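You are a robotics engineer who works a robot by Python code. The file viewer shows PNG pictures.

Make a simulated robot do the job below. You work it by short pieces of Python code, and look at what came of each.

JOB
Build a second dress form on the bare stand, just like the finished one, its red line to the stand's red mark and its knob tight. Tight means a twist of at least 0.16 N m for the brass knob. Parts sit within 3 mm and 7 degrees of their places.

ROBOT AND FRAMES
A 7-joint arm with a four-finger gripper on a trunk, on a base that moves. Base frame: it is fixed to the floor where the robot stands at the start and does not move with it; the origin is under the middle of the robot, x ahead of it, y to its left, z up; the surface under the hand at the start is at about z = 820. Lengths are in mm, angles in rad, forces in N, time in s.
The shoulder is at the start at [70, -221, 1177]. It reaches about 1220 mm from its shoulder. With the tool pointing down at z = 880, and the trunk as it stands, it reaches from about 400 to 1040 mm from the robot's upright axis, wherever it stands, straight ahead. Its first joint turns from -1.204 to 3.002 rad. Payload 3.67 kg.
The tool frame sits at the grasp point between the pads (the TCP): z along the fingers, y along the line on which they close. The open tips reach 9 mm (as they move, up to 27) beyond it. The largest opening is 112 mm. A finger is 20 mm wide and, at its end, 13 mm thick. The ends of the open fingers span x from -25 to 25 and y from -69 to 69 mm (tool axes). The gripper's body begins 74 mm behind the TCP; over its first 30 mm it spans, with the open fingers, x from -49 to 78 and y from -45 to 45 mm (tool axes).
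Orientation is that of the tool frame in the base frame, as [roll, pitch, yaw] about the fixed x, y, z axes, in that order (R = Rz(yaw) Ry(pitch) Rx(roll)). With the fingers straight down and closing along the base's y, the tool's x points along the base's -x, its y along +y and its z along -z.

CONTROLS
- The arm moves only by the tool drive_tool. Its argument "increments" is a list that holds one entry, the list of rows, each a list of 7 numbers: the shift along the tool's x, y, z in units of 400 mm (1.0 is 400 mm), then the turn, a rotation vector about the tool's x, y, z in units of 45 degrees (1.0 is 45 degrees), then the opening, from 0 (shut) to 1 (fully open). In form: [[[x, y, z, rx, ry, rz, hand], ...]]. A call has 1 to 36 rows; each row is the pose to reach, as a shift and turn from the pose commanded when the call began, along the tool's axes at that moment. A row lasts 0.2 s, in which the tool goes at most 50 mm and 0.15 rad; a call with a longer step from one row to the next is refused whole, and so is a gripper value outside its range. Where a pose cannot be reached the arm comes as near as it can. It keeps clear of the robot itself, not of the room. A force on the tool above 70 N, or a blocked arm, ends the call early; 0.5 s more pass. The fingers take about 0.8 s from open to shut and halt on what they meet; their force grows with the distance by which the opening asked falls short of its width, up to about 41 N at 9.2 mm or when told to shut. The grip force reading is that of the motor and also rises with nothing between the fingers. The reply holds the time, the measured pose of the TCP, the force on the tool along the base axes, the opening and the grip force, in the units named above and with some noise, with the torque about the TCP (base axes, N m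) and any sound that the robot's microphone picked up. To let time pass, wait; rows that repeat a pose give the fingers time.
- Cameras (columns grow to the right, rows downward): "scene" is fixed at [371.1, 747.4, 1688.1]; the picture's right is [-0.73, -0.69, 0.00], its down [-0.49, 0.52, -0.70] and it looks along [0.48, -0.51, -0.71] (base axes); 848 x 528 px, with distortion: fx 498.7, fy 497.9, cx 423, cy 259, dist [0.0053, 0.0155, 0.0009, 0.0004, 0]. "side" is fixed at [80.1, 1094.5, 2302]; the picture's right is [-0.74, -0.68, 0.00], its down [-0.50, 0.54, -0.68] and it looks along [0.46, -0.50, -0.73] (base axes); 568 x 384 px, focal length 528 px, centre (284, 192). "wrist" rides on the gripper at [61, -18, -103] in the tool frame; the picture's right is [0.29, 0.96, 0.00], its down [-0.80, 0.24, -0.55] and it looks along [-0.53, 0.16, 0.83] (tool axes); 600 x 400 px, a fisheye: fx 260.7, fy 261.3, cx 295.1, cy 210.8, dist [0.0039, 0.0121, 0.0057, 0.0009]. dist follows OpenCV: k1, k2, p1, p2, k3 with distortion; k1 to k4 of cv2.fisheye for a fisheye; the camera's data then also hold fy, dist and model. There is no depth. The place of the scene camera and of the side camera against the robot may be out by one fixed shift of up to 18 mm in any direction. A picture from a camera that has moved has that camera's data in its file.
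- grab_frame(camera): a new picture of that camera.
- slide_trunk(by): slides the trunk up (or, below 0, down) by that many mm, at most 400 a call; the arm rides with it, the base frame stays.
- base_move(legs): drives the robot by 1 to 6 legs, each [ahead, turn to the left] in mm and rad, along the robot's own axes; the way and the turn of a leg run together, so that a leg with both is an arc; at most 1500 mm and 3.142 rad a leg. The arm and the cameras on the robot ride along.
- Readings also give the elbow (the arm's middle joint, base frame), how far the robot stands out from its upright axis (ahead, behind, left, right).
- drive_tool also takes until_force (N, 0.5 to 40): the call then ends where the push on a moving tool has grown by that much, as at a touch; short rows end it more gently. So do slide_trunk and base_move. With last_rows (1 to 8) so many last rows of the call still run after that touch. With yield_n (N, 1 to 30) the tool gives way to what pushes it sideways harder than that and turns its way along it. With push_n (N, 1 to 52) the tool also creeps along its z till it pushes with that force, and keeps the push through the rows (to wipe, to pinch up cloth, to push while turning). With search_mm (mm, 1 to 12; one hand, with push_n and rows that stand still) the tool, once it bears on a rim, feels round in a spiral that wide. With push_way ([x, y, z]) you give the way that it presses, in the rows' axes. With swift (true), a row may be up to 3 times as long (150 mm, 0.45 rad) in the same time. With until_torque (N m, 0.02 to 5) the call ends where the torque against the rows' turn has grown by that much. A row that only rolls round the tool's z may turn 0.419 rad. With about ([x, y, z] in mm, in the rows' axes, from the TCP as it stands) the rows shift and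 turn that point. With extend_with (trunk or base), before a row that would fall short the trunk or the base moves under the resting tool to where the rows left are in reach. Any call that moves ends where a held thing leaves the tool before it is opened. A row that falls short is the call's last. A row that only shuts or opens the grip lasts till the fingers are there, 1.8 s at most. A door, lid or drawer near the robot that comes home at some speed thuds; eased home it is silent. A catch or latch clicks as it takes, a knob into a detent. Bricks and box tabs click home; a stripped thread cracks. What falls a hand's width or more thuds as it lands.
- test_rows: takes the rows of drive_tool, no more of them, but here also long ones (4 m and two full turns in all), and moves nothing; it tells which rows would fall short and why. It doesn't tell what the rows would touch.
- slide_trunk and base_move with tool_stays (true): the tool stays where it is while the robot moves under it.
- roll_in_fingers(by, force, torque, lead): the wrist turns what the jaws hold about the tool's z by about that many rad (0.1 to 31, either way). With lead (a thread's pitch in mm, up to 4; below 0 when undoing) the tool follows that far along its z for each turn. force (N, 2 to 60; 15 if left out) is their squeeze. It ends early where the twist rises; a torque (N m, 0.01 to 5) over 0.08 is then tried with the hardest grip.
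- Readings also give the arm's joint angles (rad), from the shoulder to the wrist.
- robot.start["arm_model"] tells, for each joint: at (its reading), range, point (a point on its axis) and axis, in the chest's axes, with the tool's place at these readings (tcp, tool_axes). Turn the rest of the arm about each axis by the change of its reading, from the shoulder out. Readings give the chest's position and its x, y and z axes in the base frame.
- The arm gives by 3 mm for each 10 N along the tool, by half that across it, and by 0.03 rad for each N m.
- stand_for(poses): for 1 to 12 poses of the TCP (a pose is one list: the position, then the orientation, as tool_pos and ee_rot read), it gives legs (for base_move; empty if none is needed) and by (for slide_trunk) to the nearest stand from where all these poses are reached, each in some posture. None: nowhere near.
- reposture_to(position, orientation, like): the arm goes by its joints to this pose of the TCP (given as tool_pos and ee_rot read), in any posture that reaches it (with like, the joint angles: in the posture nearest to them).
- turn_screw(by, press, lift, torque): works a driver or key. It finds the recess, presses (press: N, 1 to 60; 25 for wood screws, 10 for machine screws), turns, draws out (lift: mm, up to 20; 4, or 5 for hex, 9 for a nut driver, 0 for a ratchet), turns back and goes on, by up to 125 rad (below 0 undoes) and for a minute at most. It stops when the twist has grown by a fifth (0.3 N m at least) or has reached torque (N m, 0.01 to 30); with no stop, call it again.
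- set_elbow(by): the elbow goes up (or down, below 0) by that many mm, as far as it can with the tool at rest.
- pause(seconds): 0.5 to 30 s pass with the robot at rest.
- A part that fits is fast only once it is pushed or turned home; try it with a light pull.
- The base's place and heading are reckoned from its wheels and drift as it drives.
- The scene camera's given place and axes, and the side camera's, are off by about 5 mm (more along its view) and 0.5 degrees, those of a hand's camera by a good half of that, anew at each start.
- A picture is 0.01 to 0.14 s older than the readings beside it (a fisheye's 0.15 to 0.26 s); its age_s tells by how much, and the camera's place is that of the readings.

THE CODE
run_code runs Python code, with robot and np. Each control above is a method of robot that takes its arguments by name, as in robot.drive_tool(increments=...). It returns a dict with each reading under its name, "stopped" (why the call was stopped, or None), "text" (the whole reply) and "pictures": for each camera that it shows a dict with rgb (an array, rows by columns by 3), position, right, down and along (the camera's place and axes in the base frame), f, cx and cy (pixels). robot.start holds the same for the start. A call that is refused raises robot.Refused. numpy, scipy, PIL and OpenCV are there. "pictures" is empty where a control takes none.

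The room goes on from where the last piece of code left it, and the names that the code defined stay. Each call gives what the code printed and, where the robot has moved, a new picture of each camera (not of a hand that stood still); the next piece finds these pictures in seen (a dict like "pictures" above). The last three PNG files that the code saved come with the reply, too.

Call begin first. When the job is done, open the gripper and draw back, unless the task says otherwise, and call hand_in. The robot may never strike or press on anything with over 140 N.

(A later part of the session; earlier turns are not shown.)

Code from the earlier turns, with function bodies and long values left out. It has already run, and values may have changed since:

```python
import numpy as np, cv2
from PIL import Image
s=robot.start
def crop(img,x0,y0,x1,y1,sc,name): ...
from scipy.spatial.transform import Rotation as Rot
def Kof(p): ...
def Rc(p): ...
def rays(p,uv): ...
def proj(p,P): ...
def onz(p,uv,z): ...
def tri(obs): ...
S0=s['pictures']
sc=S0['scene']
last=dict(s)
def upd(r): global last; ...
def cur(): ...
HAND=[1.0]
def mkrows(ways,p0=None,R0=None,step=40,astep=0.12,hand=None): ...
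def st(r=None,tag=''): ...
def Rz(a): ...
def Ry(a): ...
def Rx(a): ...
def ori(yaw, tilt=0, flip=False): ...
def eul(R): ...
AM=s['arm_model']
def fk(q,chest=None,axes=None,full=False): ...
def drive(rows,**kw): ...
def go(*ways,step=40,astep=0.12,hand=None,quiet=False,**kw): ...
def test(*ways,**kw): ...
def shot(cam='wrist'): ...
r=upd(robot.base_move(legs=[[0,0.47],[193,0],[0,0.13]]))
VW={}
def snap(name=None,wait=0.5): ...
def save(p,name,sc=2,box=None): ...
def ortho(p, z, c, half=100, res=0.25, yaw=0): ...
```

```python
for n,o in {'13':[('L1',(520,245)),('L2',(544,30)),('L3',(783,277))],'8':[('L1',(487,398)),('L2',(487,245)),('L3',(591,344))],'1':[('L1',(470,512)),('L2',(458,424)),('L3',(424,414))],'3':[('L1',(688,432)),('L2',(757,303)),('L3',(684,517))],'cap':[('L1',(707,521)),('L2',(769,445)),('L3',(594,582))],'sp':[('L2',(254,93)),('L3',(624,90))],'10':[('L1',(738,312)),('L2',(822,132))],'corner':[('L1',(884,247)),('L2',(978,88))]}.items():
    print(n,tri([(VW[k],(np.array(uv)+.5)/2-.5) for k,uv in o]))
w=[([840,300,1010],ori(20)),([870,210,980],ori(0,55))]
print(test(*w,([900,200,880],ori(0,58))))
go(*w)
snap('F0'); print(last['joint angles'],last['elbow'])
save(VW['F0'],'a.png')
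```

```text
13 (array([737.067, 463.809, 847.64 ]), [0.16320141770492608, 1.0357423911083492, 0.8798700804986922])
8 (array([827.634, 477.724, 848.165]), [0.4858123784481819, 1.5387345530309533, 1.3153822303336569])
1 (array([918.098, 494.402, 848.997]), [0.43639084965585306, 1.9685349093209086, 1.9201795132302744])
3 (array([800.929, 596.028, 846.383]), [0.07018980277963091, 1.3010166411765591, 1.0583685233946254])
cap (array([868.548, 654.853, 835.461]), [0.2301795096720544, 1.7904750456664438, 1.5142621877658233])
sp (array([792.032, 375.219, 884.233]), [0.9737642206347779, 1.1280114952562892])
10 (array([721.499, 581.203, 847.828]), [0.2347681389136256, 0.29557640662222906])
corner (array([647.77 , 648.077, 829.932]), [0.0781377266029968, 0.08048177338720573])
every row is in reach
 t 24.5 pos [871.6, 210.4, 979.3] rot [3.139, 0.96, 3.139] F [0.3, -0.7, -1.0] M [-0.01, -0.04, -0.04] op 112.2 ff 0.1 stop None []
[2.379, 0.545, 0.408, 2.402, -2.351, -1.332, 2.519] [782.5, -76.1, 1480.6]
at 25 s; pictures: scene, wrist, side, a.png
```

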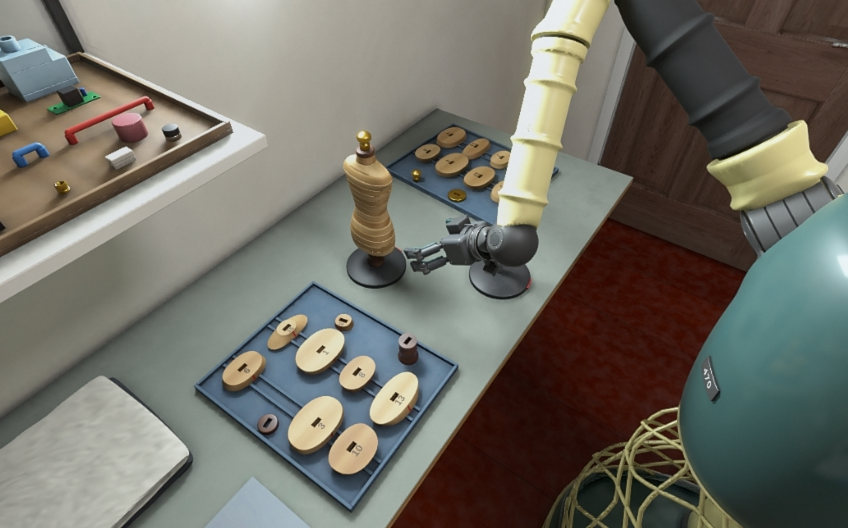

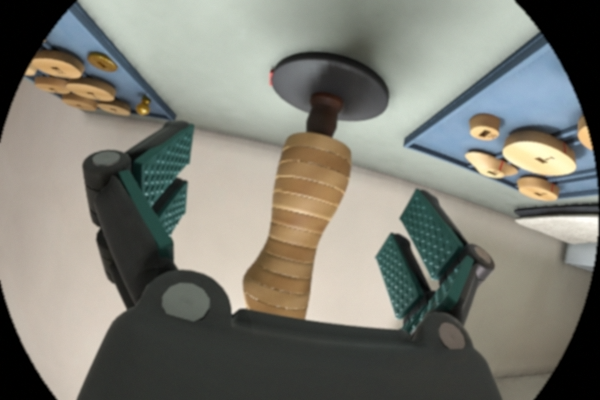

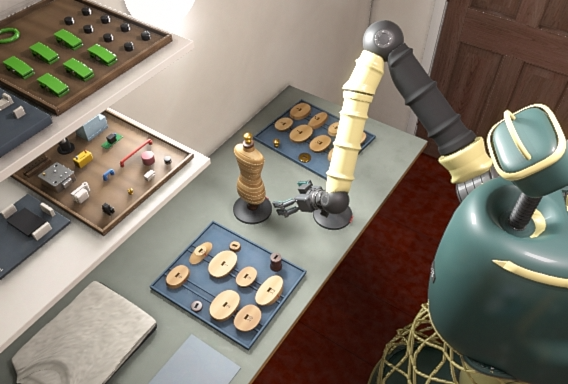

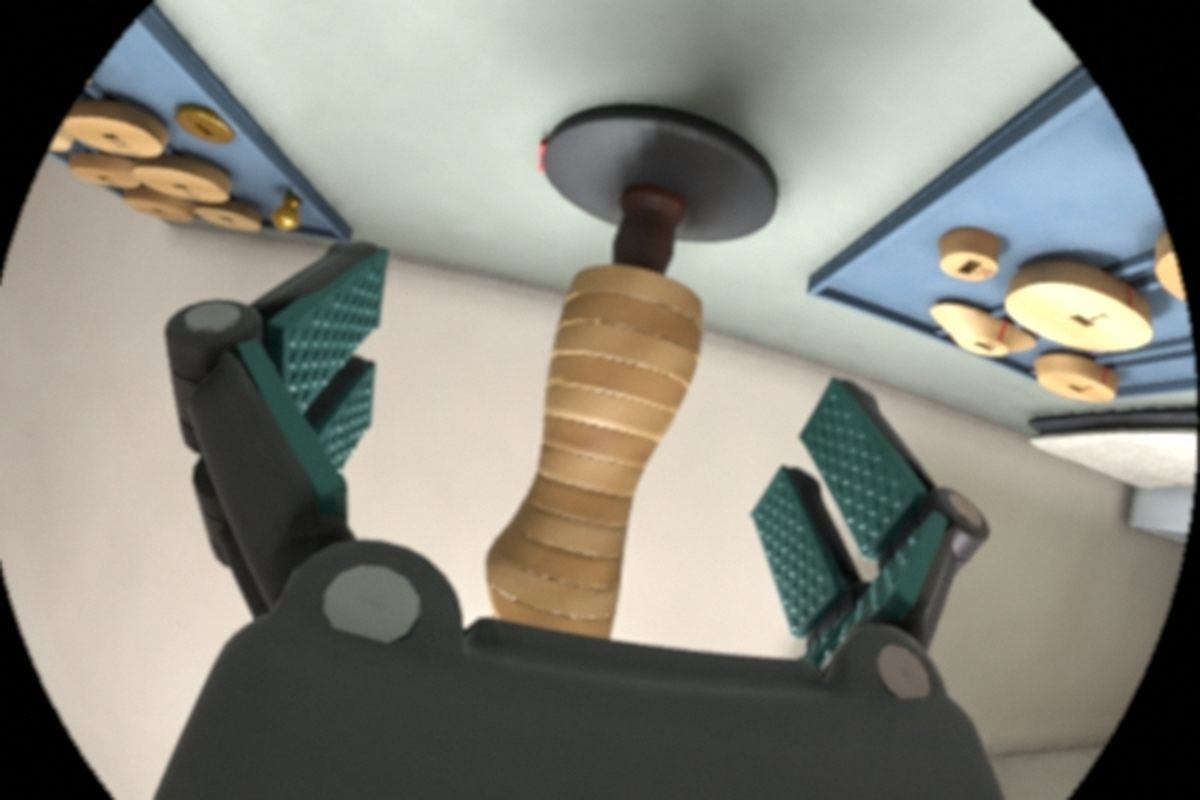

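```python
ROD=np.array([790.,57]); FIN=np.array([1058.,205]); RODR=[10.]
def segd(P,a,b):
    t=np.clip(((P-a)@(b-a))/((b-a)@(b-a)),0,1); return np.linalg.norm(P-(a+t[:,None]*(b-a)),axis=1)
def shelfd(P):
    L=(P[:,:2]-np.array([922,470]))@Rz(7.5)[:2,:2]
    dx=np.maximum(0,-L[:,0]); dy=np.maximum(0,-L[:,1]); dz=np.maximum(0,1295-P[:,2])
    return np.sqrt(dx**2+dy**2+dz**2)
def clear(q=None):
    q=last['joint angles'] if q is None else q
    p,R,pts,_=fk(q,full=True)
    t=np.linspace(0,1,25)[:,None]
    A=np.r_[pts[1]+t*(pts[3]-pts[1]),pts[3]+t*(pts[5]-pts[3]),pts[5]+t*(p-R[:,2]*110-pts[5])]
    rr=np.r_[np.full(25,65),np.full(25,58),np.linspace(60,55,25)]
    out={'rod':(segd(A,np.r_[ROD,830],np.r_[ROD,1172])-rr).min()-RODR[0],'fin':(segd(A,np.r_[FIN,880],np.r_[FIN,1130])-rr).min()-58,'shelf':(shelfd(A)-rr).min(),'table':(A[:,2]-rr-820)[A[:,0]>580].min()}
    return {k:int(v) for k,v in out.items()}
print(clear())
go(([905,240,960],ori(-15,56))); print(clear(),last['elbow'],last['joint angles'])
if clear()['rod']>90:
    go(([915,240,915],ori(-15,58))); print(clear(),last['elbow'],last['joint angles'])
if clear()['rod']>70:
    go(([925,240,868],ori(-15,60)),step=25); print(clear(),last['elbow'],last['joint angles'])
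snap('F1'); save(VW['F1'],'a.png',3,(150,50,450,330))
```

```text
{'rod': 40, 'fin': 163, 'shelf': 329, 'table': 167}
 t 26.0 pos [902.7, 242.2, 962.4] rot [3.137, 0.976, 2.869] F [0.3, 0.3, 0.2] M [0.01, -0.02, 0.01] op 112.2 ff 0.2 stop None []
{'rod': 63, 'fin': 137, 'shelf': 271, 'table': 147} [795.7, -6.8, 1457.4] [2.264, 0.443, 0.492, 2.218, -2.112, -1.426, 2.608]
at 26 s; pictures: scene, wrist, side, a.png
```

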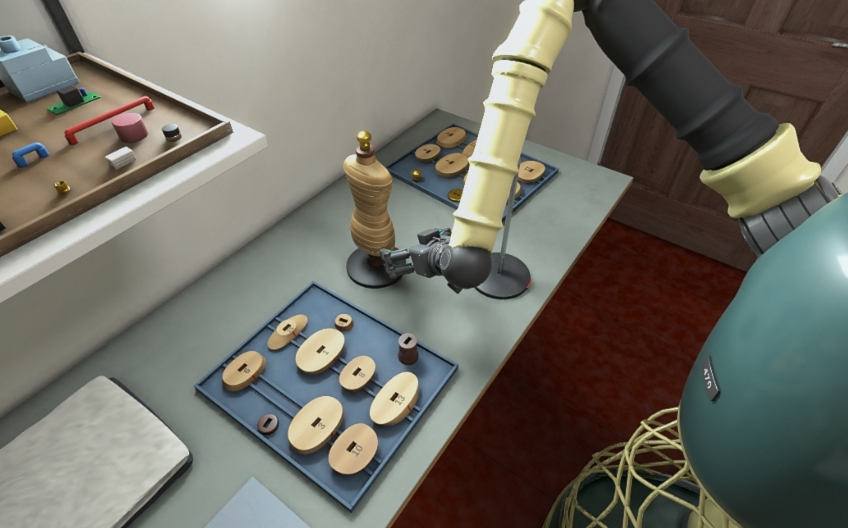

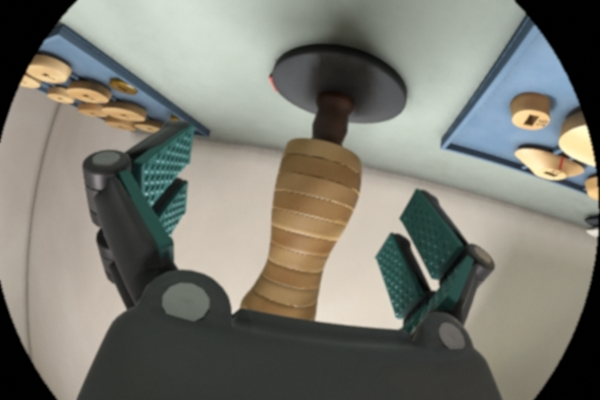

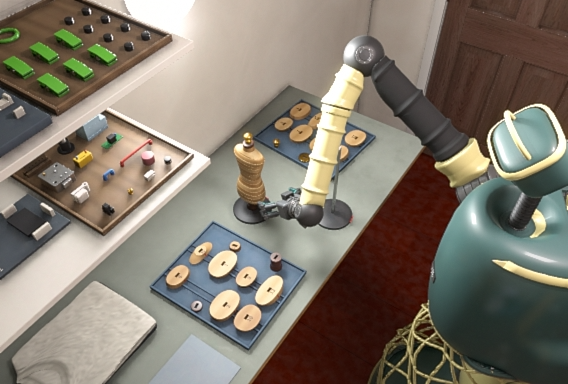

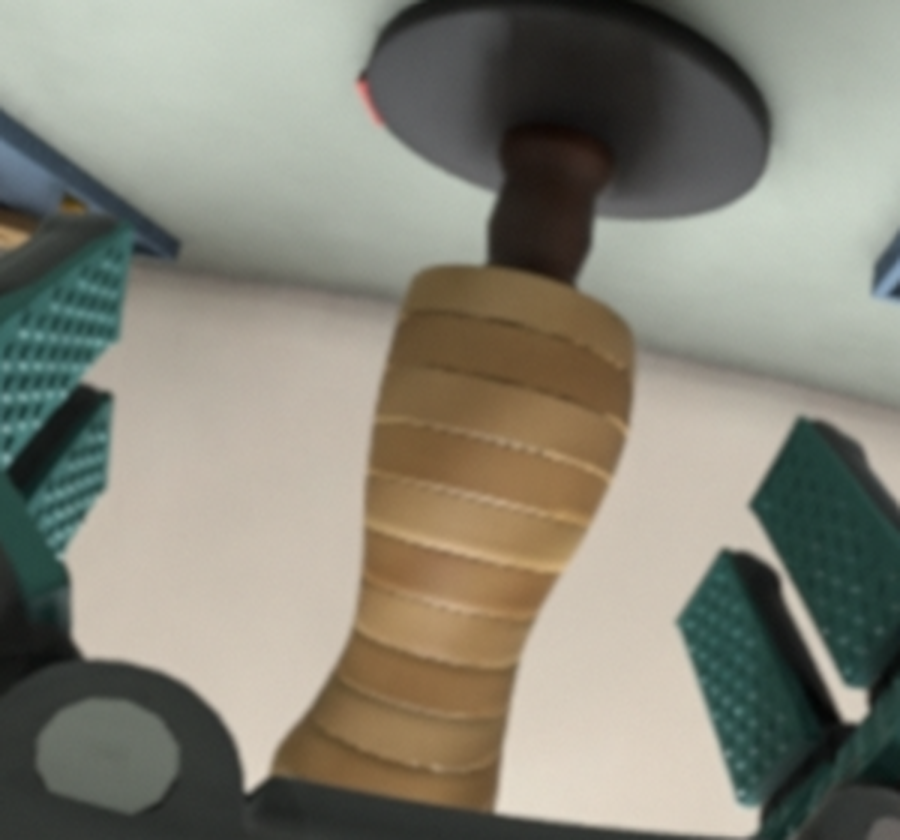

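```python
r=upd(robot.set_elbow(by=50)); print(r['text']); print(clear())
if clear()['rod']>80:
    go(([915,245,915],ori(-15,58))); print(clear(),last['elbow'],last['joint angles'])
    if clear()['rod']>55:
        go(([925,245,868],ori(-15,60)),step=25); print(clear(),last['elbow'],last['joint angles'])
snap('F2'); save(VW['F2'],'a.png',3,(150,50,450,330))
```

```text
t: 27.6
tool_pos: [902.4, 241.9, 962.3]
ee_rot: [3.137, 0.981, 2.873]
wrist_force: [0.1, 0.2, -0.4]
moment: [-0.04, 0.0, 0.0]
opening: 112.2
finger_force: 0.1
joint angles: [2.351, 0.257, 0.34, 2.22, -2.056, -1.237, 2.721]
elbow: [744.2, 63.3, 1508.8]
trunk travel left (down, up): [-625.0, 215.0]
robot x, y, heading: [178.7, 87.4, 0.605]
stands out: [753.0, 280.0, 300.0, 422.0]
chest position: [175.1, 88.0, 1177.1]
chest axes: [[0.8253, 0.5647, 0.0], [-0.5647, 0.8253, -0.0007], [-0.0004, 0.0006, 1.0]]
{'rod': 105, 'fin': 137, 'shelf': 265, 'table': 147}
 t 28.4 pos [915.3, 243.7, 915.1] rot [3.139, 1.014, 2.884] F [-0.8, 0.2, -0.1] M [0.02, -0.03, -0.01] op 112.2 ff 0.0 stop None []
{'rod': 95, 'fin': 128, 'shelf': 265, 'table': 98} [764.7, 96.5, 1467.6] [2.248, 0.225, 0.314, 2.175, -2.128, -1.264, 2.794]
 t 29.2 pos [926.5, 244.0, 866.1] rot [-3.137, 1.043, 2.879] F [0.2, 1.2, -0.2] M [0.0, -0.04, 0.01] op 112.2 ff 0.0 stop None []
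{'rod': 87, 'fin': 120, 'shelf': 262, 'table': 47} [782.6, 124.5, 1427.1] [2.143, 0.197, 0.291, 2.117, -2.173, -1.29, 2.861]
at 30 s; pictures: scene, wrist, side, a.png
```

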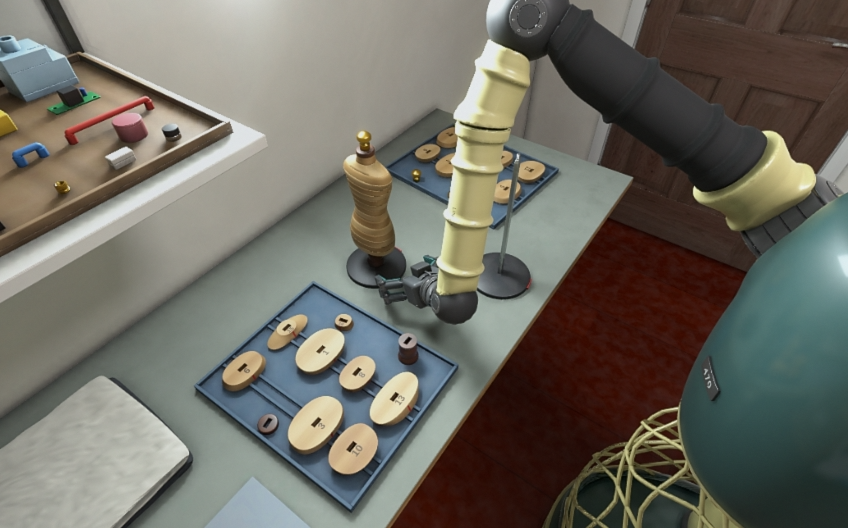

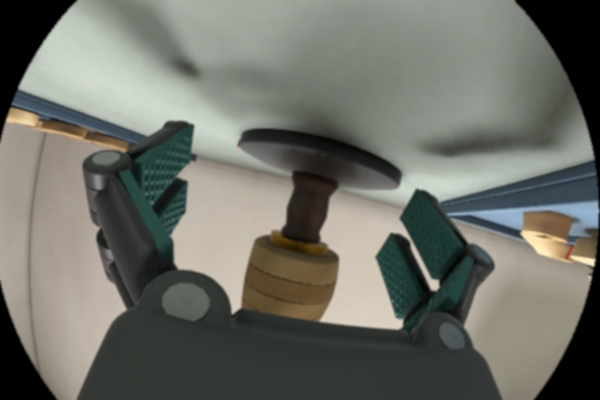

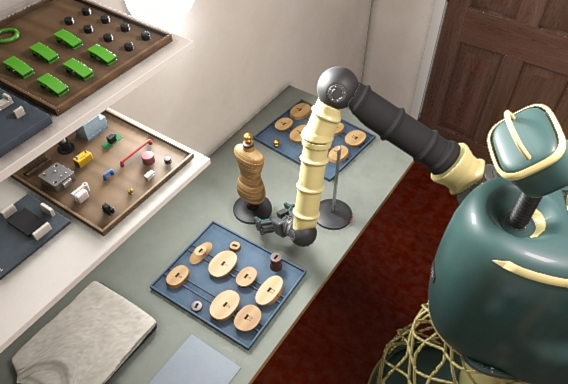

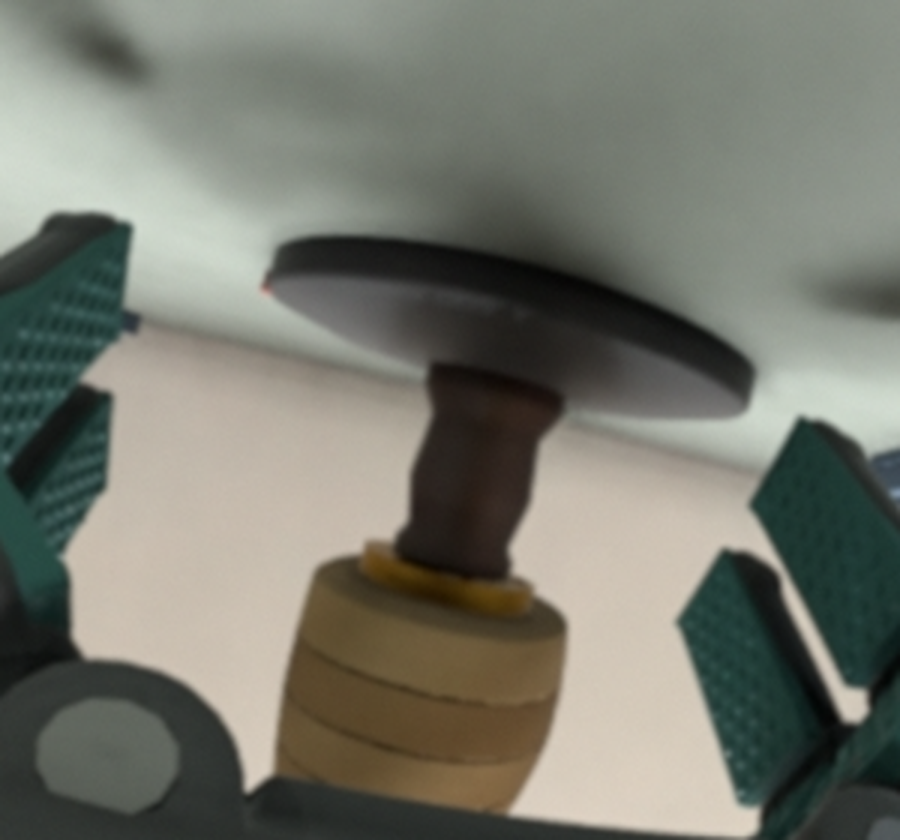

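```python
go(([915,245,960],ori(-15,58))); print(clear(),last['elbow'],last['joint angles'])
go(([925,245,1040],ori(-15,58))); print(clear(),last['elbow'],last['joint angles'])
snap('F3')
go(([950,240,1130],ori(-15,55))); print(clear(),last['elbow'],last['joint angles'])
snap('F4')
def upright(p,target,fov=30,n=900):
    z=np.array(target,float)-p['position']; z/=np.linalg.norm(z)
    x=np.cross(z,[0,0,1.]); x/=np.linalg.norm(x); y=np.cross(z,x)
    g=np.linspace(-1,1,n)*np.tan(np.radians(fov)); X,Y=np.meshgrid(g,g)
    D=z+X.reshape(-1,1)*x+Y.reshape(-1,1)*y
    uv=proj(p,p['position']+D*100).astype(np.float32)
    return cv2.remap(p['rgb'],uv[:,0].reshape(n,n),uv[:,1].reshape(n,n),cv2.INTER_CUBIC)
Image.fromarray(upright(VW['F3'],[*FIN,1010],35)).save('a.png')
Image.fromarray(upright(VW['F4'],[*FIN,1130],28)).save('b.png')
```

```text
t 30.7 pos [914.2, 245.5, 960.7] rot [3.138, 1.018, 2.881] F [0.2, -0.3, -0.1] M [0.03, -0.03, 0.0] op 112.2 ff 0.0 stop None []
{'rod': 109, 'fin': 130, 'shelf': 258, 'table': 143} [740.7, 75.3, 1504.1] [2.34, 0.234, 0.325, 2.199, -2.073, -1.244, 2.731]
 t 31.7 pos [924.4, 243.7, 1039.5] rot [-3.141, 1.005, 2.874] F [-0.2, -0.4, 0.2] M [0.0, 0.03, -0.01] op 112.2 ff 0.2 stop None []
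{'rod': 130, 'fin': 119, 'shelf': 224, 'table': 223} [704.7, 27.6, 1557.6] [2.492, 0.271, 0.333, 2.201, -1.967, -1.203, 2.573]
 t 33.3 pos [951.3, 242.7, 1132.7] rot [3.138, 0.962, 2.882] F [0.2, 0.7, -0.3] M [-0.04, -0.03, -0.01] op 112.2 ff 0.1 stop None []
{'rod': 157, 'fin': 99, 'shelf': 170, 'table': 319} [668.1, -41.1, 1594.8] [2.649, 0.342, 0.344, 2.14, -1.829, -1.143, 2.311]
at 34 s; pictures: scene, wrist, side, a.png, b.png
```

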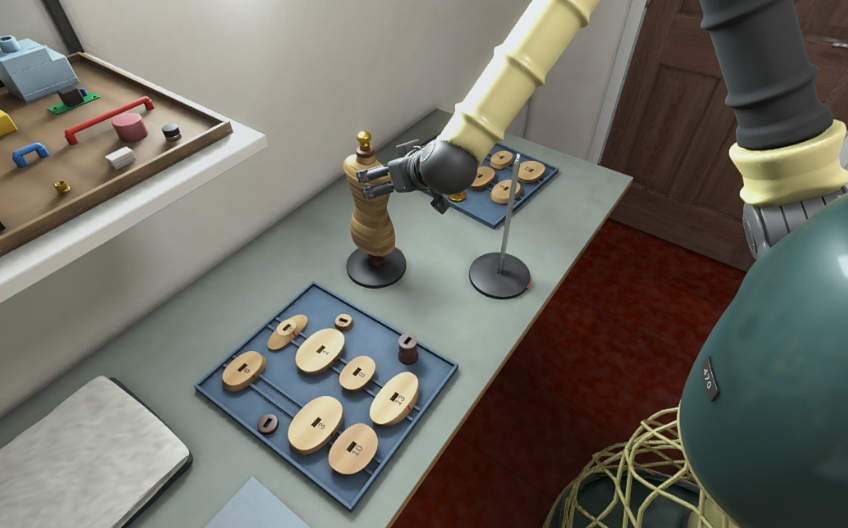

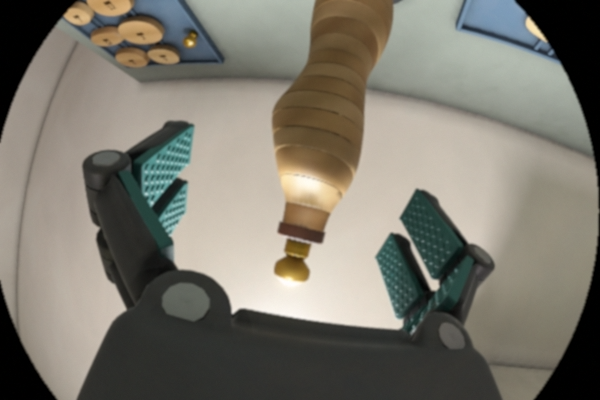

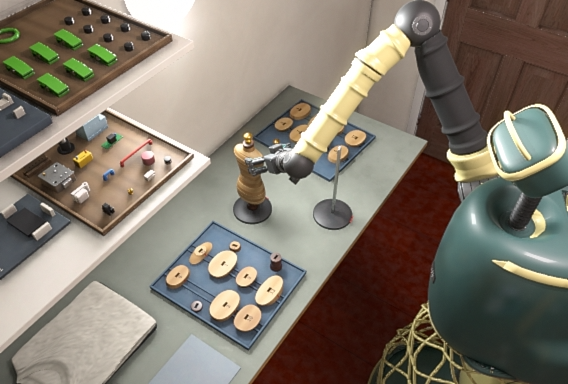

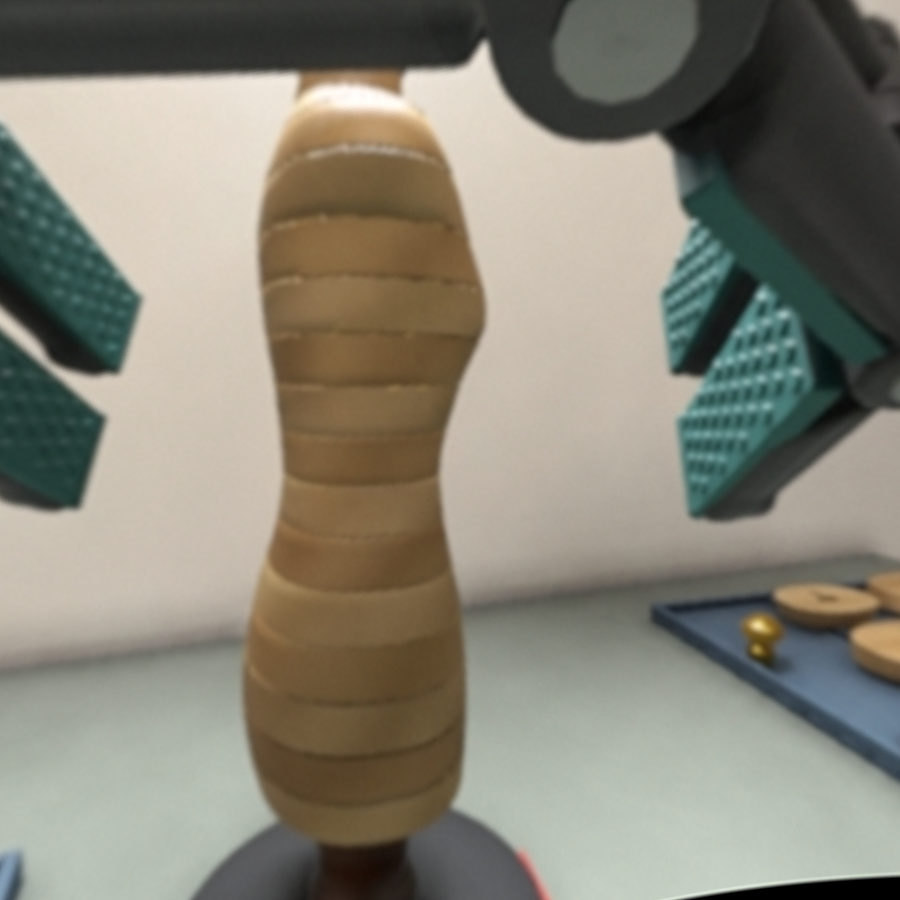

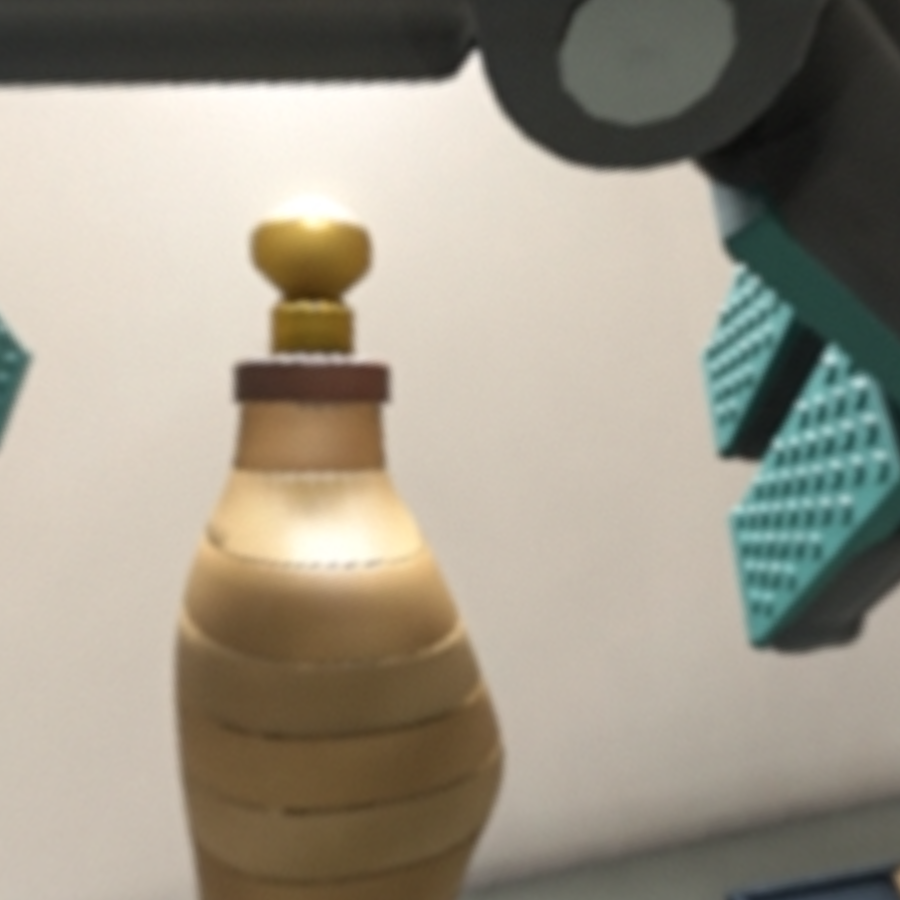

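```python
go(([880,220,1200],ori(-10,40)),([800,130,1250],ori(0,0))); print(clear(),last['elbow'],last['joint angles'])
snap('R0')
go(([775,57,1215],ori(0,0))); print(clear(),last['elbow'],last['joint angles'])
snap('R1')
go(([790,45,1215],ori(70,0))); print(clear(),last['elbow'],last['joint angles'])
snap('R2')
save(VW['R1'],'a.png');save(VW['R2'],'b.png')
```

```text
t 36.7 pos [800.3, 130.1, 1245.6] rot [-3.139, 0.004, -3.138] F [0.5, -0.5, -0.3] M [0.01, -0.02, 0.01] op 112.2 ff 0.0 stop None []
{'rod': 133, 'fin': 237, 'shelf': 300, 'table': 464} [706.7, -340.9, 1437.8] [2.784, 1.031, 0.77, 2.107, -0.967, -1.593, 1.438]
 t 38.9 pos [776.6, 55.8, 1216.9] rot [-3.14, -0.005, 3.135] F [-0.5, 0.8, 0.4] M [0.01, 0.01, -0.04] op 112.2 ff 0.1 stop None []
{'rod': 90, 'fin': 261, 'shelf': 377, 'table': 397} [708.9, -407.4, 1337.3] [2.761, 1.272, 0.873, 2.236, -1.049, -1.751, 1.501]
 t 42.7 pos [789.5, 45.6, 1216.5] rot [3.137, 0.0, -1.922] F [-0.3, 0.1, 0.5] M [-0.01, -0.01, 0.0] op 112.2 ff 0.1 stop None []
{'rod': 90, 'fin': 256, 'shelf': 384, 'table': 375} [713.5, -408.3, 1310.5] [2.686, 1.312, 0.96, 2.215, -1.075, -1.801, 0.257]
at 43 s; pictures: scene, wrist, side, a.png, b.png
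```

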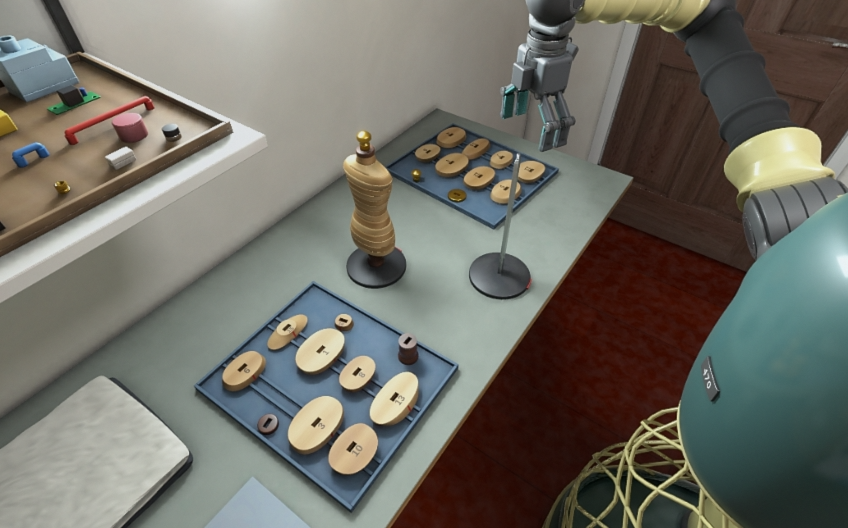

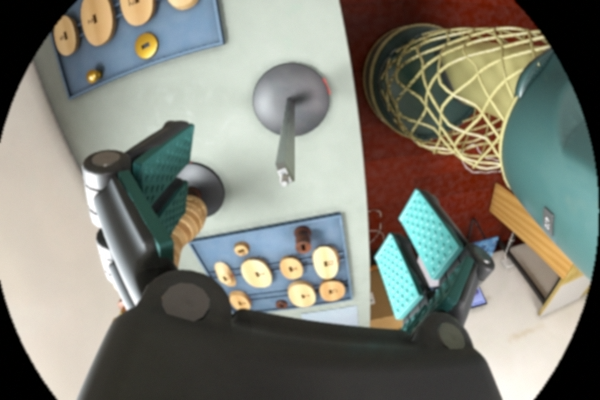

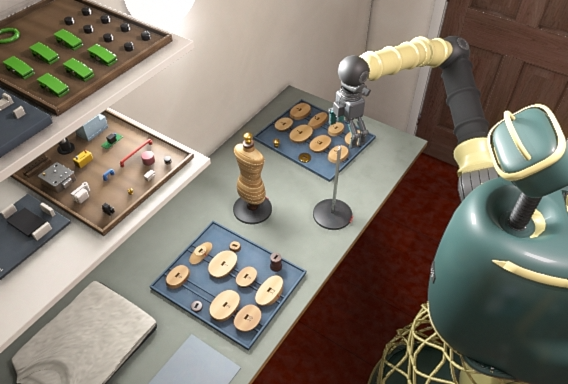

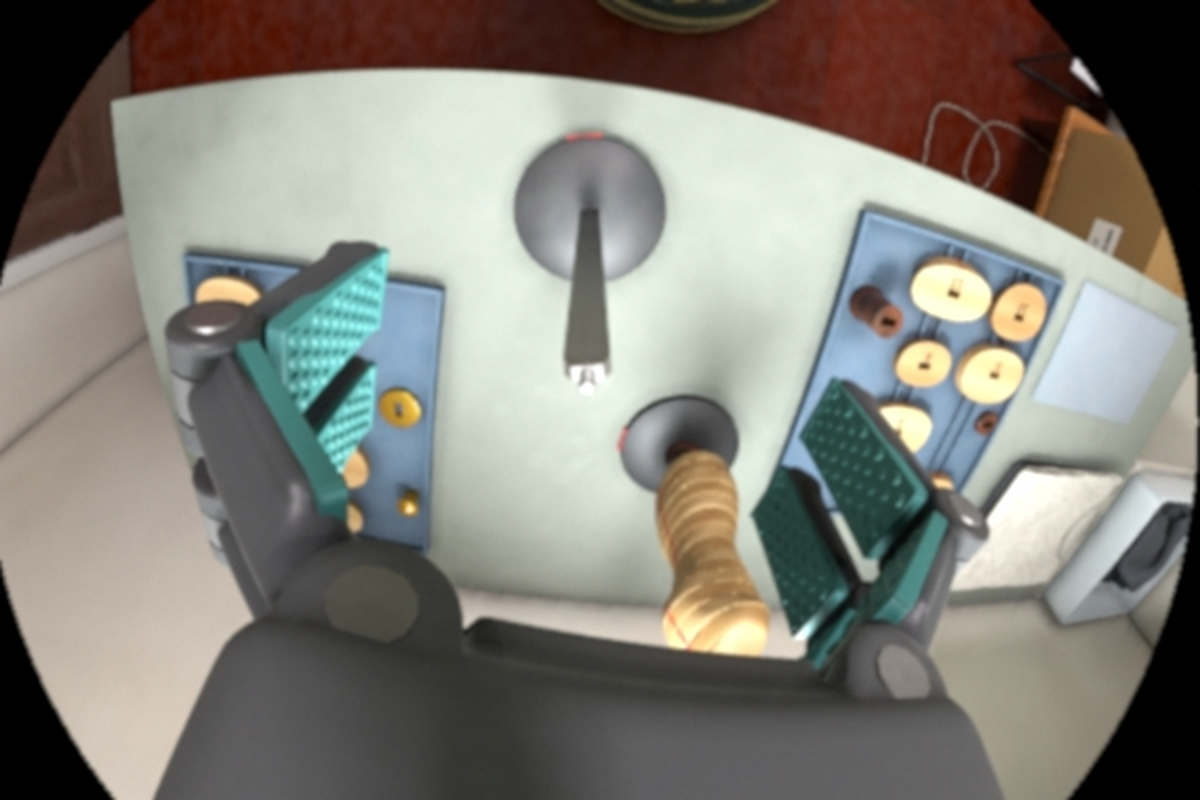

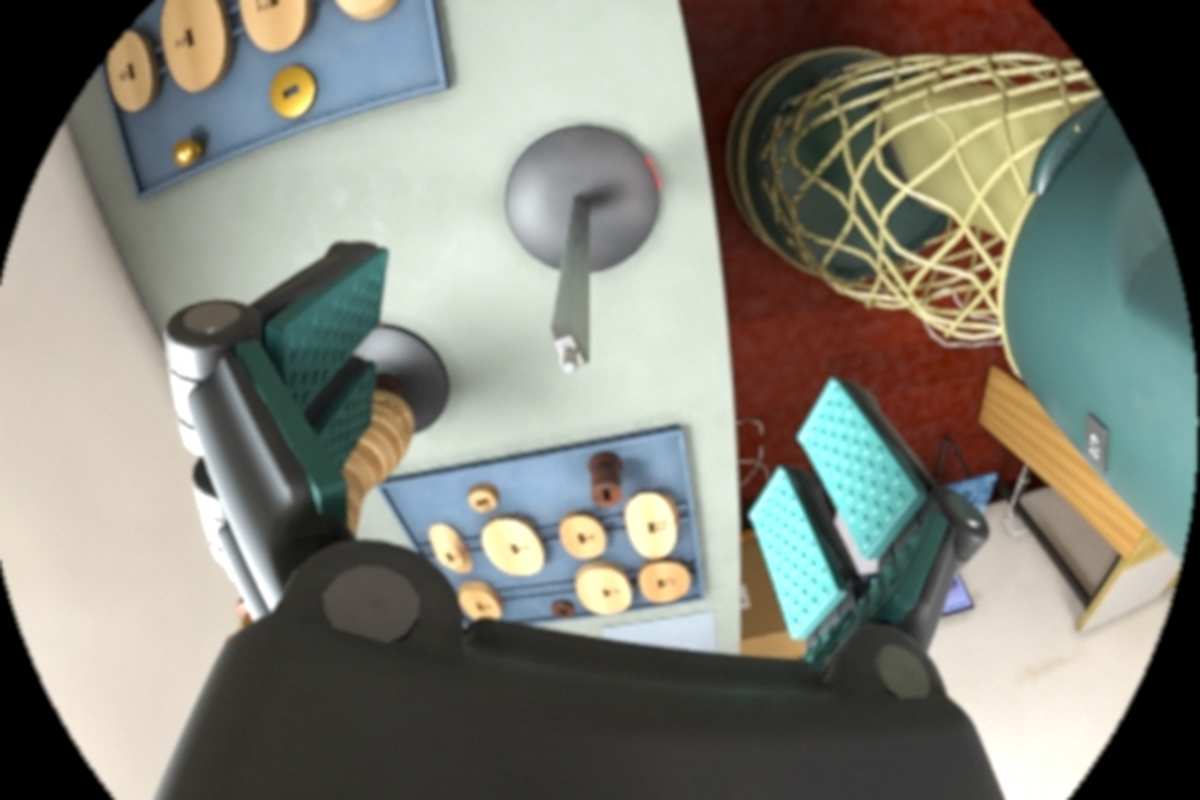

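```python
def info(): print('  ',clear(),'elbow',last['elbow'],'q',last['joint angles'],'chest',last['chest position'])
go(([800,20,1240],ori(40,0)),([900,-230,1230],ori(0,0))); info()
upd(robot.set_elbow(by=150)); info()
go(([980,-250,1000],ori(3,0))); info()
snap('T1')
go(([1130,-240,980],ori(3,0))); info()
snap('T2')
go(([1110,-230,980],ori(-60,0))); info()
snap('T3')
save(VW['T1'],'a.png');save(VW['T2'],'b.png');save(VW['T3'],'c.png')
```

```text
t 45.8 pos [827.1, -55.3, 1236.0] rot [-3.139, -0.001, -2.656] F [-0.2, 1.4, -0.2] M [0.03, -0.01, -0.01] op 112.2 ff 0.0 stop None []
   {'rod': 145, 'fin': 297, 'shelf': 473, 'table': 334} elbow [682.5, -458.8, 1237.9] q [2.922, 1.489, 0.819, 2.138, -1.152, -2.016, 0.82] chest [176.0, 88.6, 1175.6]
   {'rod': 144, 'fin': 296, 'shelf': 473, 'table': 334} elbow [682.5, -458.8, 1237.9] q [2.92, 1.489, 0.819, 2.138, -1.152, -2.016, 0.82] chest [176.4, 88.4, 1175.6]
 t 47.1 pos [831.2, -58.2, 1228.6] rot [3.14, 0.007, -2.674] F [0.1, 0.0, -0.2] M [0.01, -0.02, -0.02] op 112.2 ff 0.0 stop None []
   {'rod': 142, 'fin': 293, 'shelf': 477, 'table': 328} elbow [681.8, -459.3, 1230.6] q [2.92, 1.506, 0.815, 2.14, -1.175, -2.014, 0.826] chest [176.4, 88.5, 1175.6]
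 t 49.1 pos [863.1, -76.3, 1206.7] rot [3.138, 0.01, -2.71] F [0.2, -0.5, 0.3] M [0.01, 0.0, -0.02] op 112.2 ff 0.2 stop None []
   {'rod': 144, 'fin': 277, 'shelf': 490, 'table': 314} elbow [682.5, -462.7, 1209.0] q [2.899, 1.539, 0.792, 2.103, -1.25, -2.012, 0.791] chest [178.1, 85.4, 1176.1]
 t 54.0 pos [1111.6, -226.8, 980.0] rot [3.138, 0.0, 2.096] F [0.0, -0.6, 0.2] M [0.0, 0.03, 0.0] op 112.2 ff 0.1 stop None []
   {'rod': 332, 'fin': 322, 'shelf': 664, 'table': 213} elbow [685.5, -461.9, 1184.8] q [2.604, 1.552, 0.599, 1.588, -1.574, -1.628, 1.674] chest [190.3, 67.6, 1175.4]
at 54 s; pictures: scene, wrist, side, a.png, b.png, c.png
```

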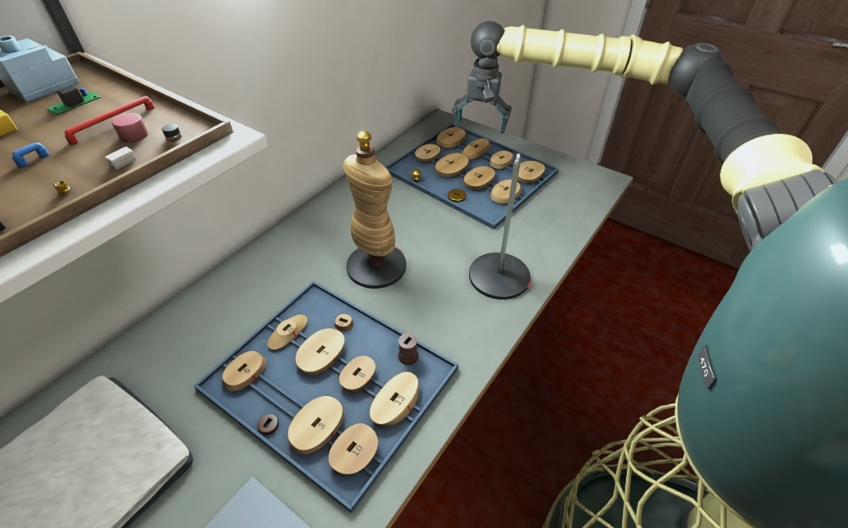

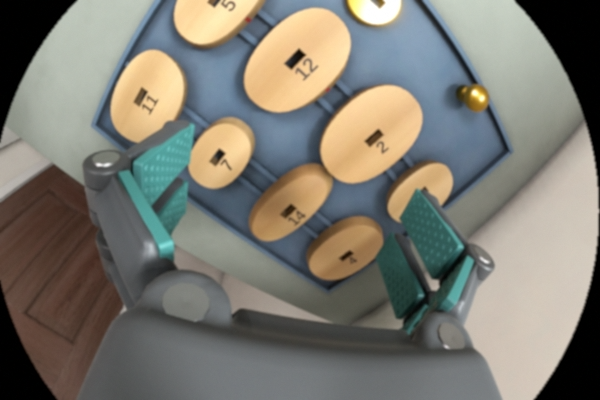

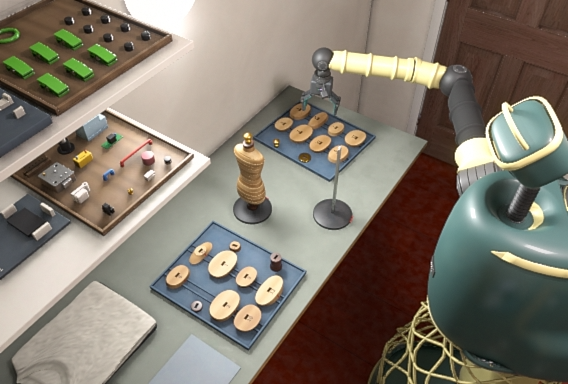

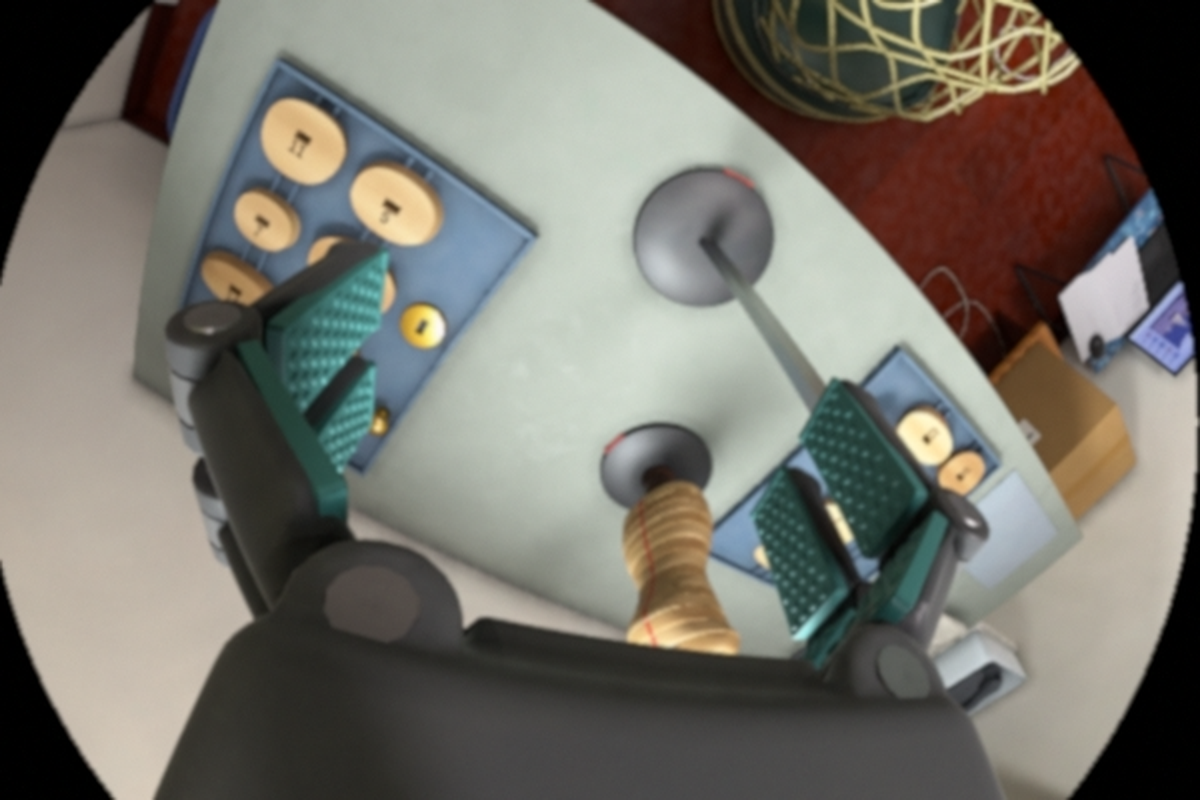

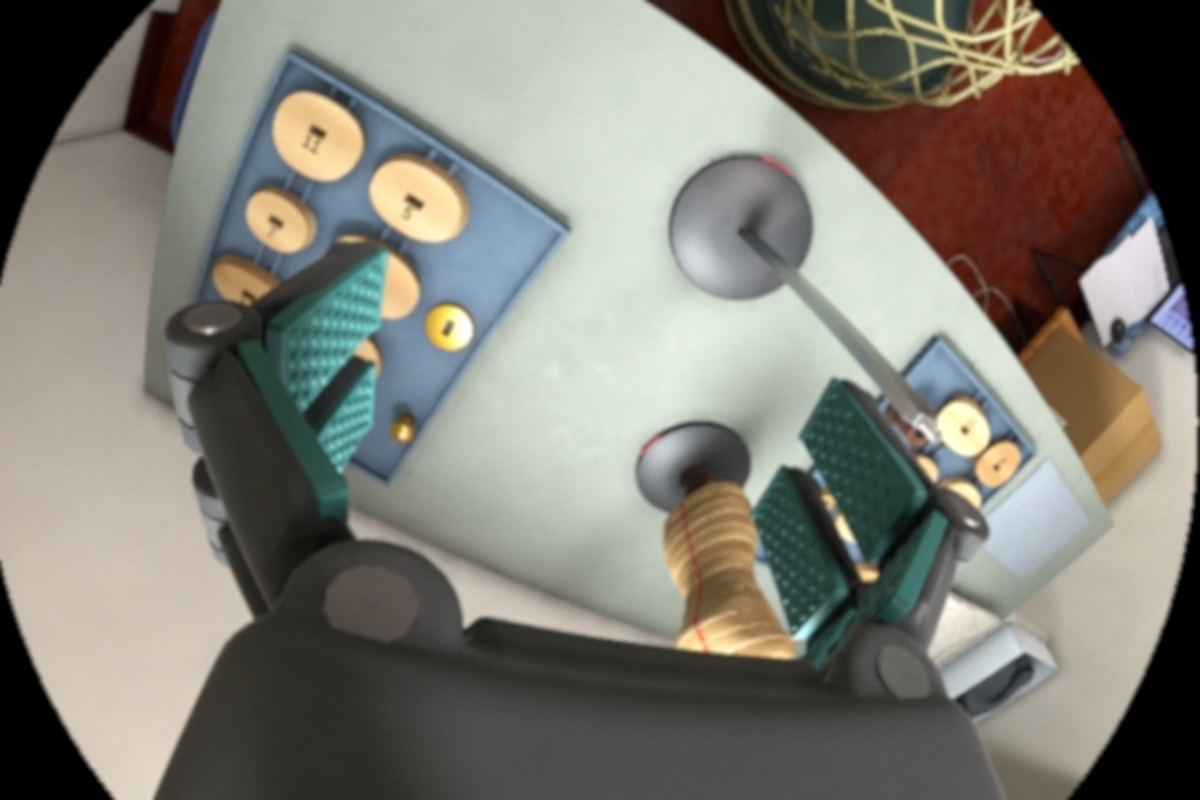

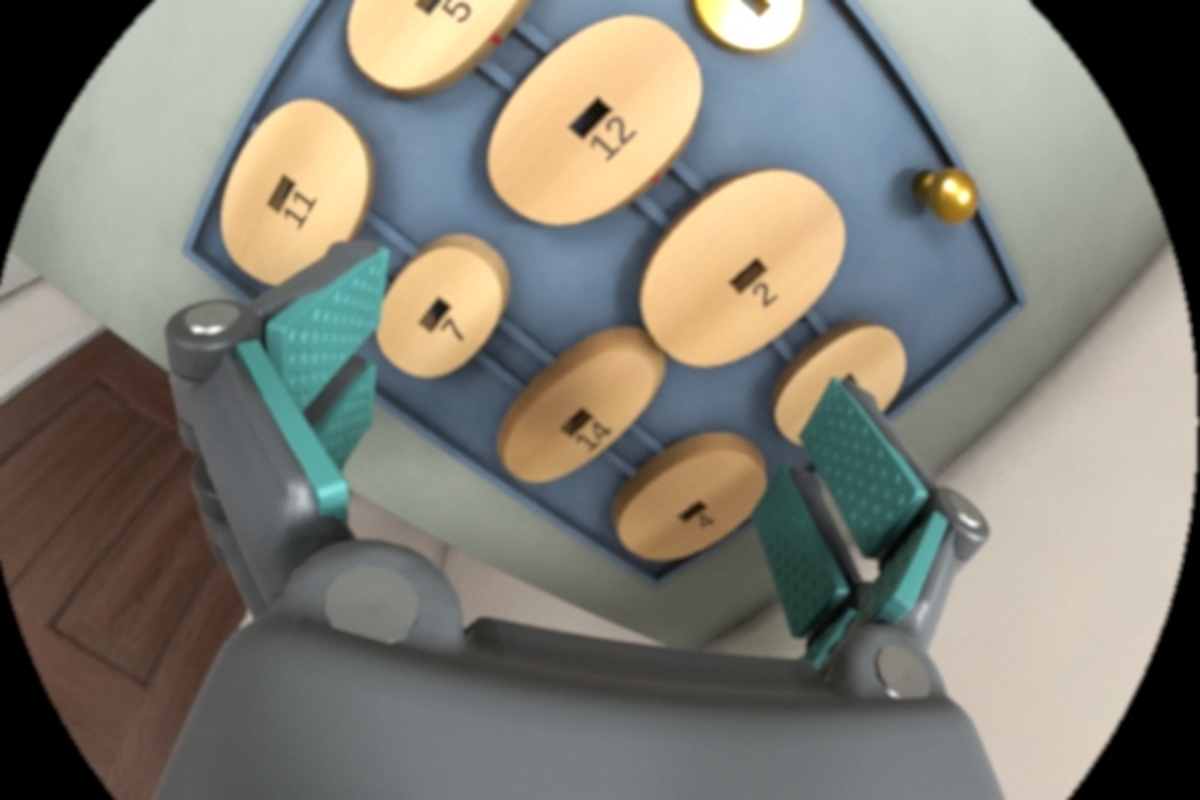

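```python
print(last['text'])
RNG=np.array(AM['range'])
def jac(q,chest=None,axes=None):
    p,R,pts,axs=fk(q,chest,axes,full=True)
    return p,R,np.r_[np.cross(axs,p-pts).T,axs.T],pts
def ikstep(q,pt,Rt,chest=None,axes=None,it=8,W=None):
    q=np.array(q,float); W=np.ones(7) if W is None else W
    for i in range(it):
        p,R,J,_=jac(q,chest,axes)
        e=np.r_[(pt-p)/1000,Rot.from_matrix(Rt@R.T).as_rotvec()]
        J=J.copy(); J[:3]/=1000
        Jw=J*W
        dq=W*(Jw.T@np.linalg.solve(Jw@Jw.T+1e-5*np.eye(6),e))
        q+=dq*min(1,0.3/max(1e-9,np.abs(dq).max()))
        if np.linalg.norm(e)<1e-5: break
    return q
def simpath(q,ways,chest=None,axes=None,W=None):
    p,R=fk(q,chest,axes); out=[]
    for w in ways:
        pt,Rt=np.array(w[0],float),w[1]; rv=Rot.from_matrix(R.T@Rt).as_rotvec()
        n=max(1,int(max(np.linalg.norm(pt-p)/25,np.linalg.norm(rv)/.08))+1)
        for i in range(1,n+1):
            q=ikstep(q,p+(pt-p)*i/n,R@Rot.from_rotvec(rv*i/n).as_matrix(),chest,axes,W=W); out.append(q)
        p,R=pt,Rt
    return np.array(out)
ch=np.array([176.,88.4,1176.6]); ax=Rz(np.degrees(0.6)).T
for a,ws,b in [('L1',[([820,520,960],ori(8))],'L2'),('L2',[([820,440,960],ori(60))],'L3'),('L3',[([840,300,1010],ori(20)),([870,210,980],ori(0,55))],'F0'),('F4',[([880,220,1200],ori(-10,40)),([800,130,1250],ori(0,0))],'R0'),('R1',[([790,45,1215],ori(70,0))],'R2')]:
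    print(a,np.array(VW[a]['q']),'\n sim',simpath(VW[a]['q'],ws,ch,ax)[-1],'\n obs',np.array(VW[b]['q']))
```

```text
t: 54.5
tool_pos: [1111.6, -226.9, 979.8]
ee_rot: [3.138, 0.0, 2.096]
wrist_force: [-0.1, 0.1, 0.7]
mean force: [-0.13, -0.21, -0.35]
moment: [0.02, -0.01, 0.04]
opening: 112.2
finger_force: 0.1
joint angles: [2.602, 1.55, 0.597, 1.581, -1.571, -1.625, 1.667]
elbow: [685.5, -461.9, 1184.8]
trunk travel left (down, up): [-625.0, 215.0]
robot x, y, heading: [178.7, 87.4, 0.605]
stands out: [672.0, 280.0, 301.0, 854.0]
chest position: [189.1, 71.1, 1177.3]
chest axes: [[0.8252, 0.5648, -0.0002], [-0.5647, 0.8251, 0.0186], [0.0106, -0.0152, 0.9998]]
L1 [ 2.553 -0.23   0.314  1.854  0.01  -0.658  0.843] 
 sim [ 2.375 -0.191  0.226  1.637 -0.033 -0.719  0.78 ] 
 obs [ 2.372 -0.187  0.234  1.635 -0.045 -0.723  0.787]
L2 [ 2.372 -0.187  0.234  1.635 -0.045 -0.723  0.787] 
 sim [ 2.399  0.047  0.336  1.808 -0.423 -0.672  0.114] 
 obs [ 2.402  0.038  0.333  1.81  -0.407 -0.67   0.11 ]
L3 [ 2.402  0.038  0.333  1.81  -0.407 -0.67   0.11 ] 
 sim [ 2.451 -0.672 -0.286  2.407  0.176  0.54   0.862] 
 obs [ 2.379  0.545  0.408  2.402 -2.351 -1.332  2.519]
F4 [ 2.649  0.34   0.344  2.142 -1.831 -1.143  2.313] 
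 sim [ 2.986  0.867  0.476  2.1   -0.846 -1.426  1.304] 
 obs [ 2.784  1.033  0.77   2.107 -0.969 -1.593  1.438]
R1 [ 2.759  1.272  0.873  2.238 -1.049 -1.751  1.503] 
 sim [ 2.673  1.317  0.968  2.215 -1.087 -1.803  0.253] 
 obs [ 2.686  1.312  0.96   2.215 -1.075 -1.801  0.258]
at 54 s; pictures: none, as the robot has not moved
```

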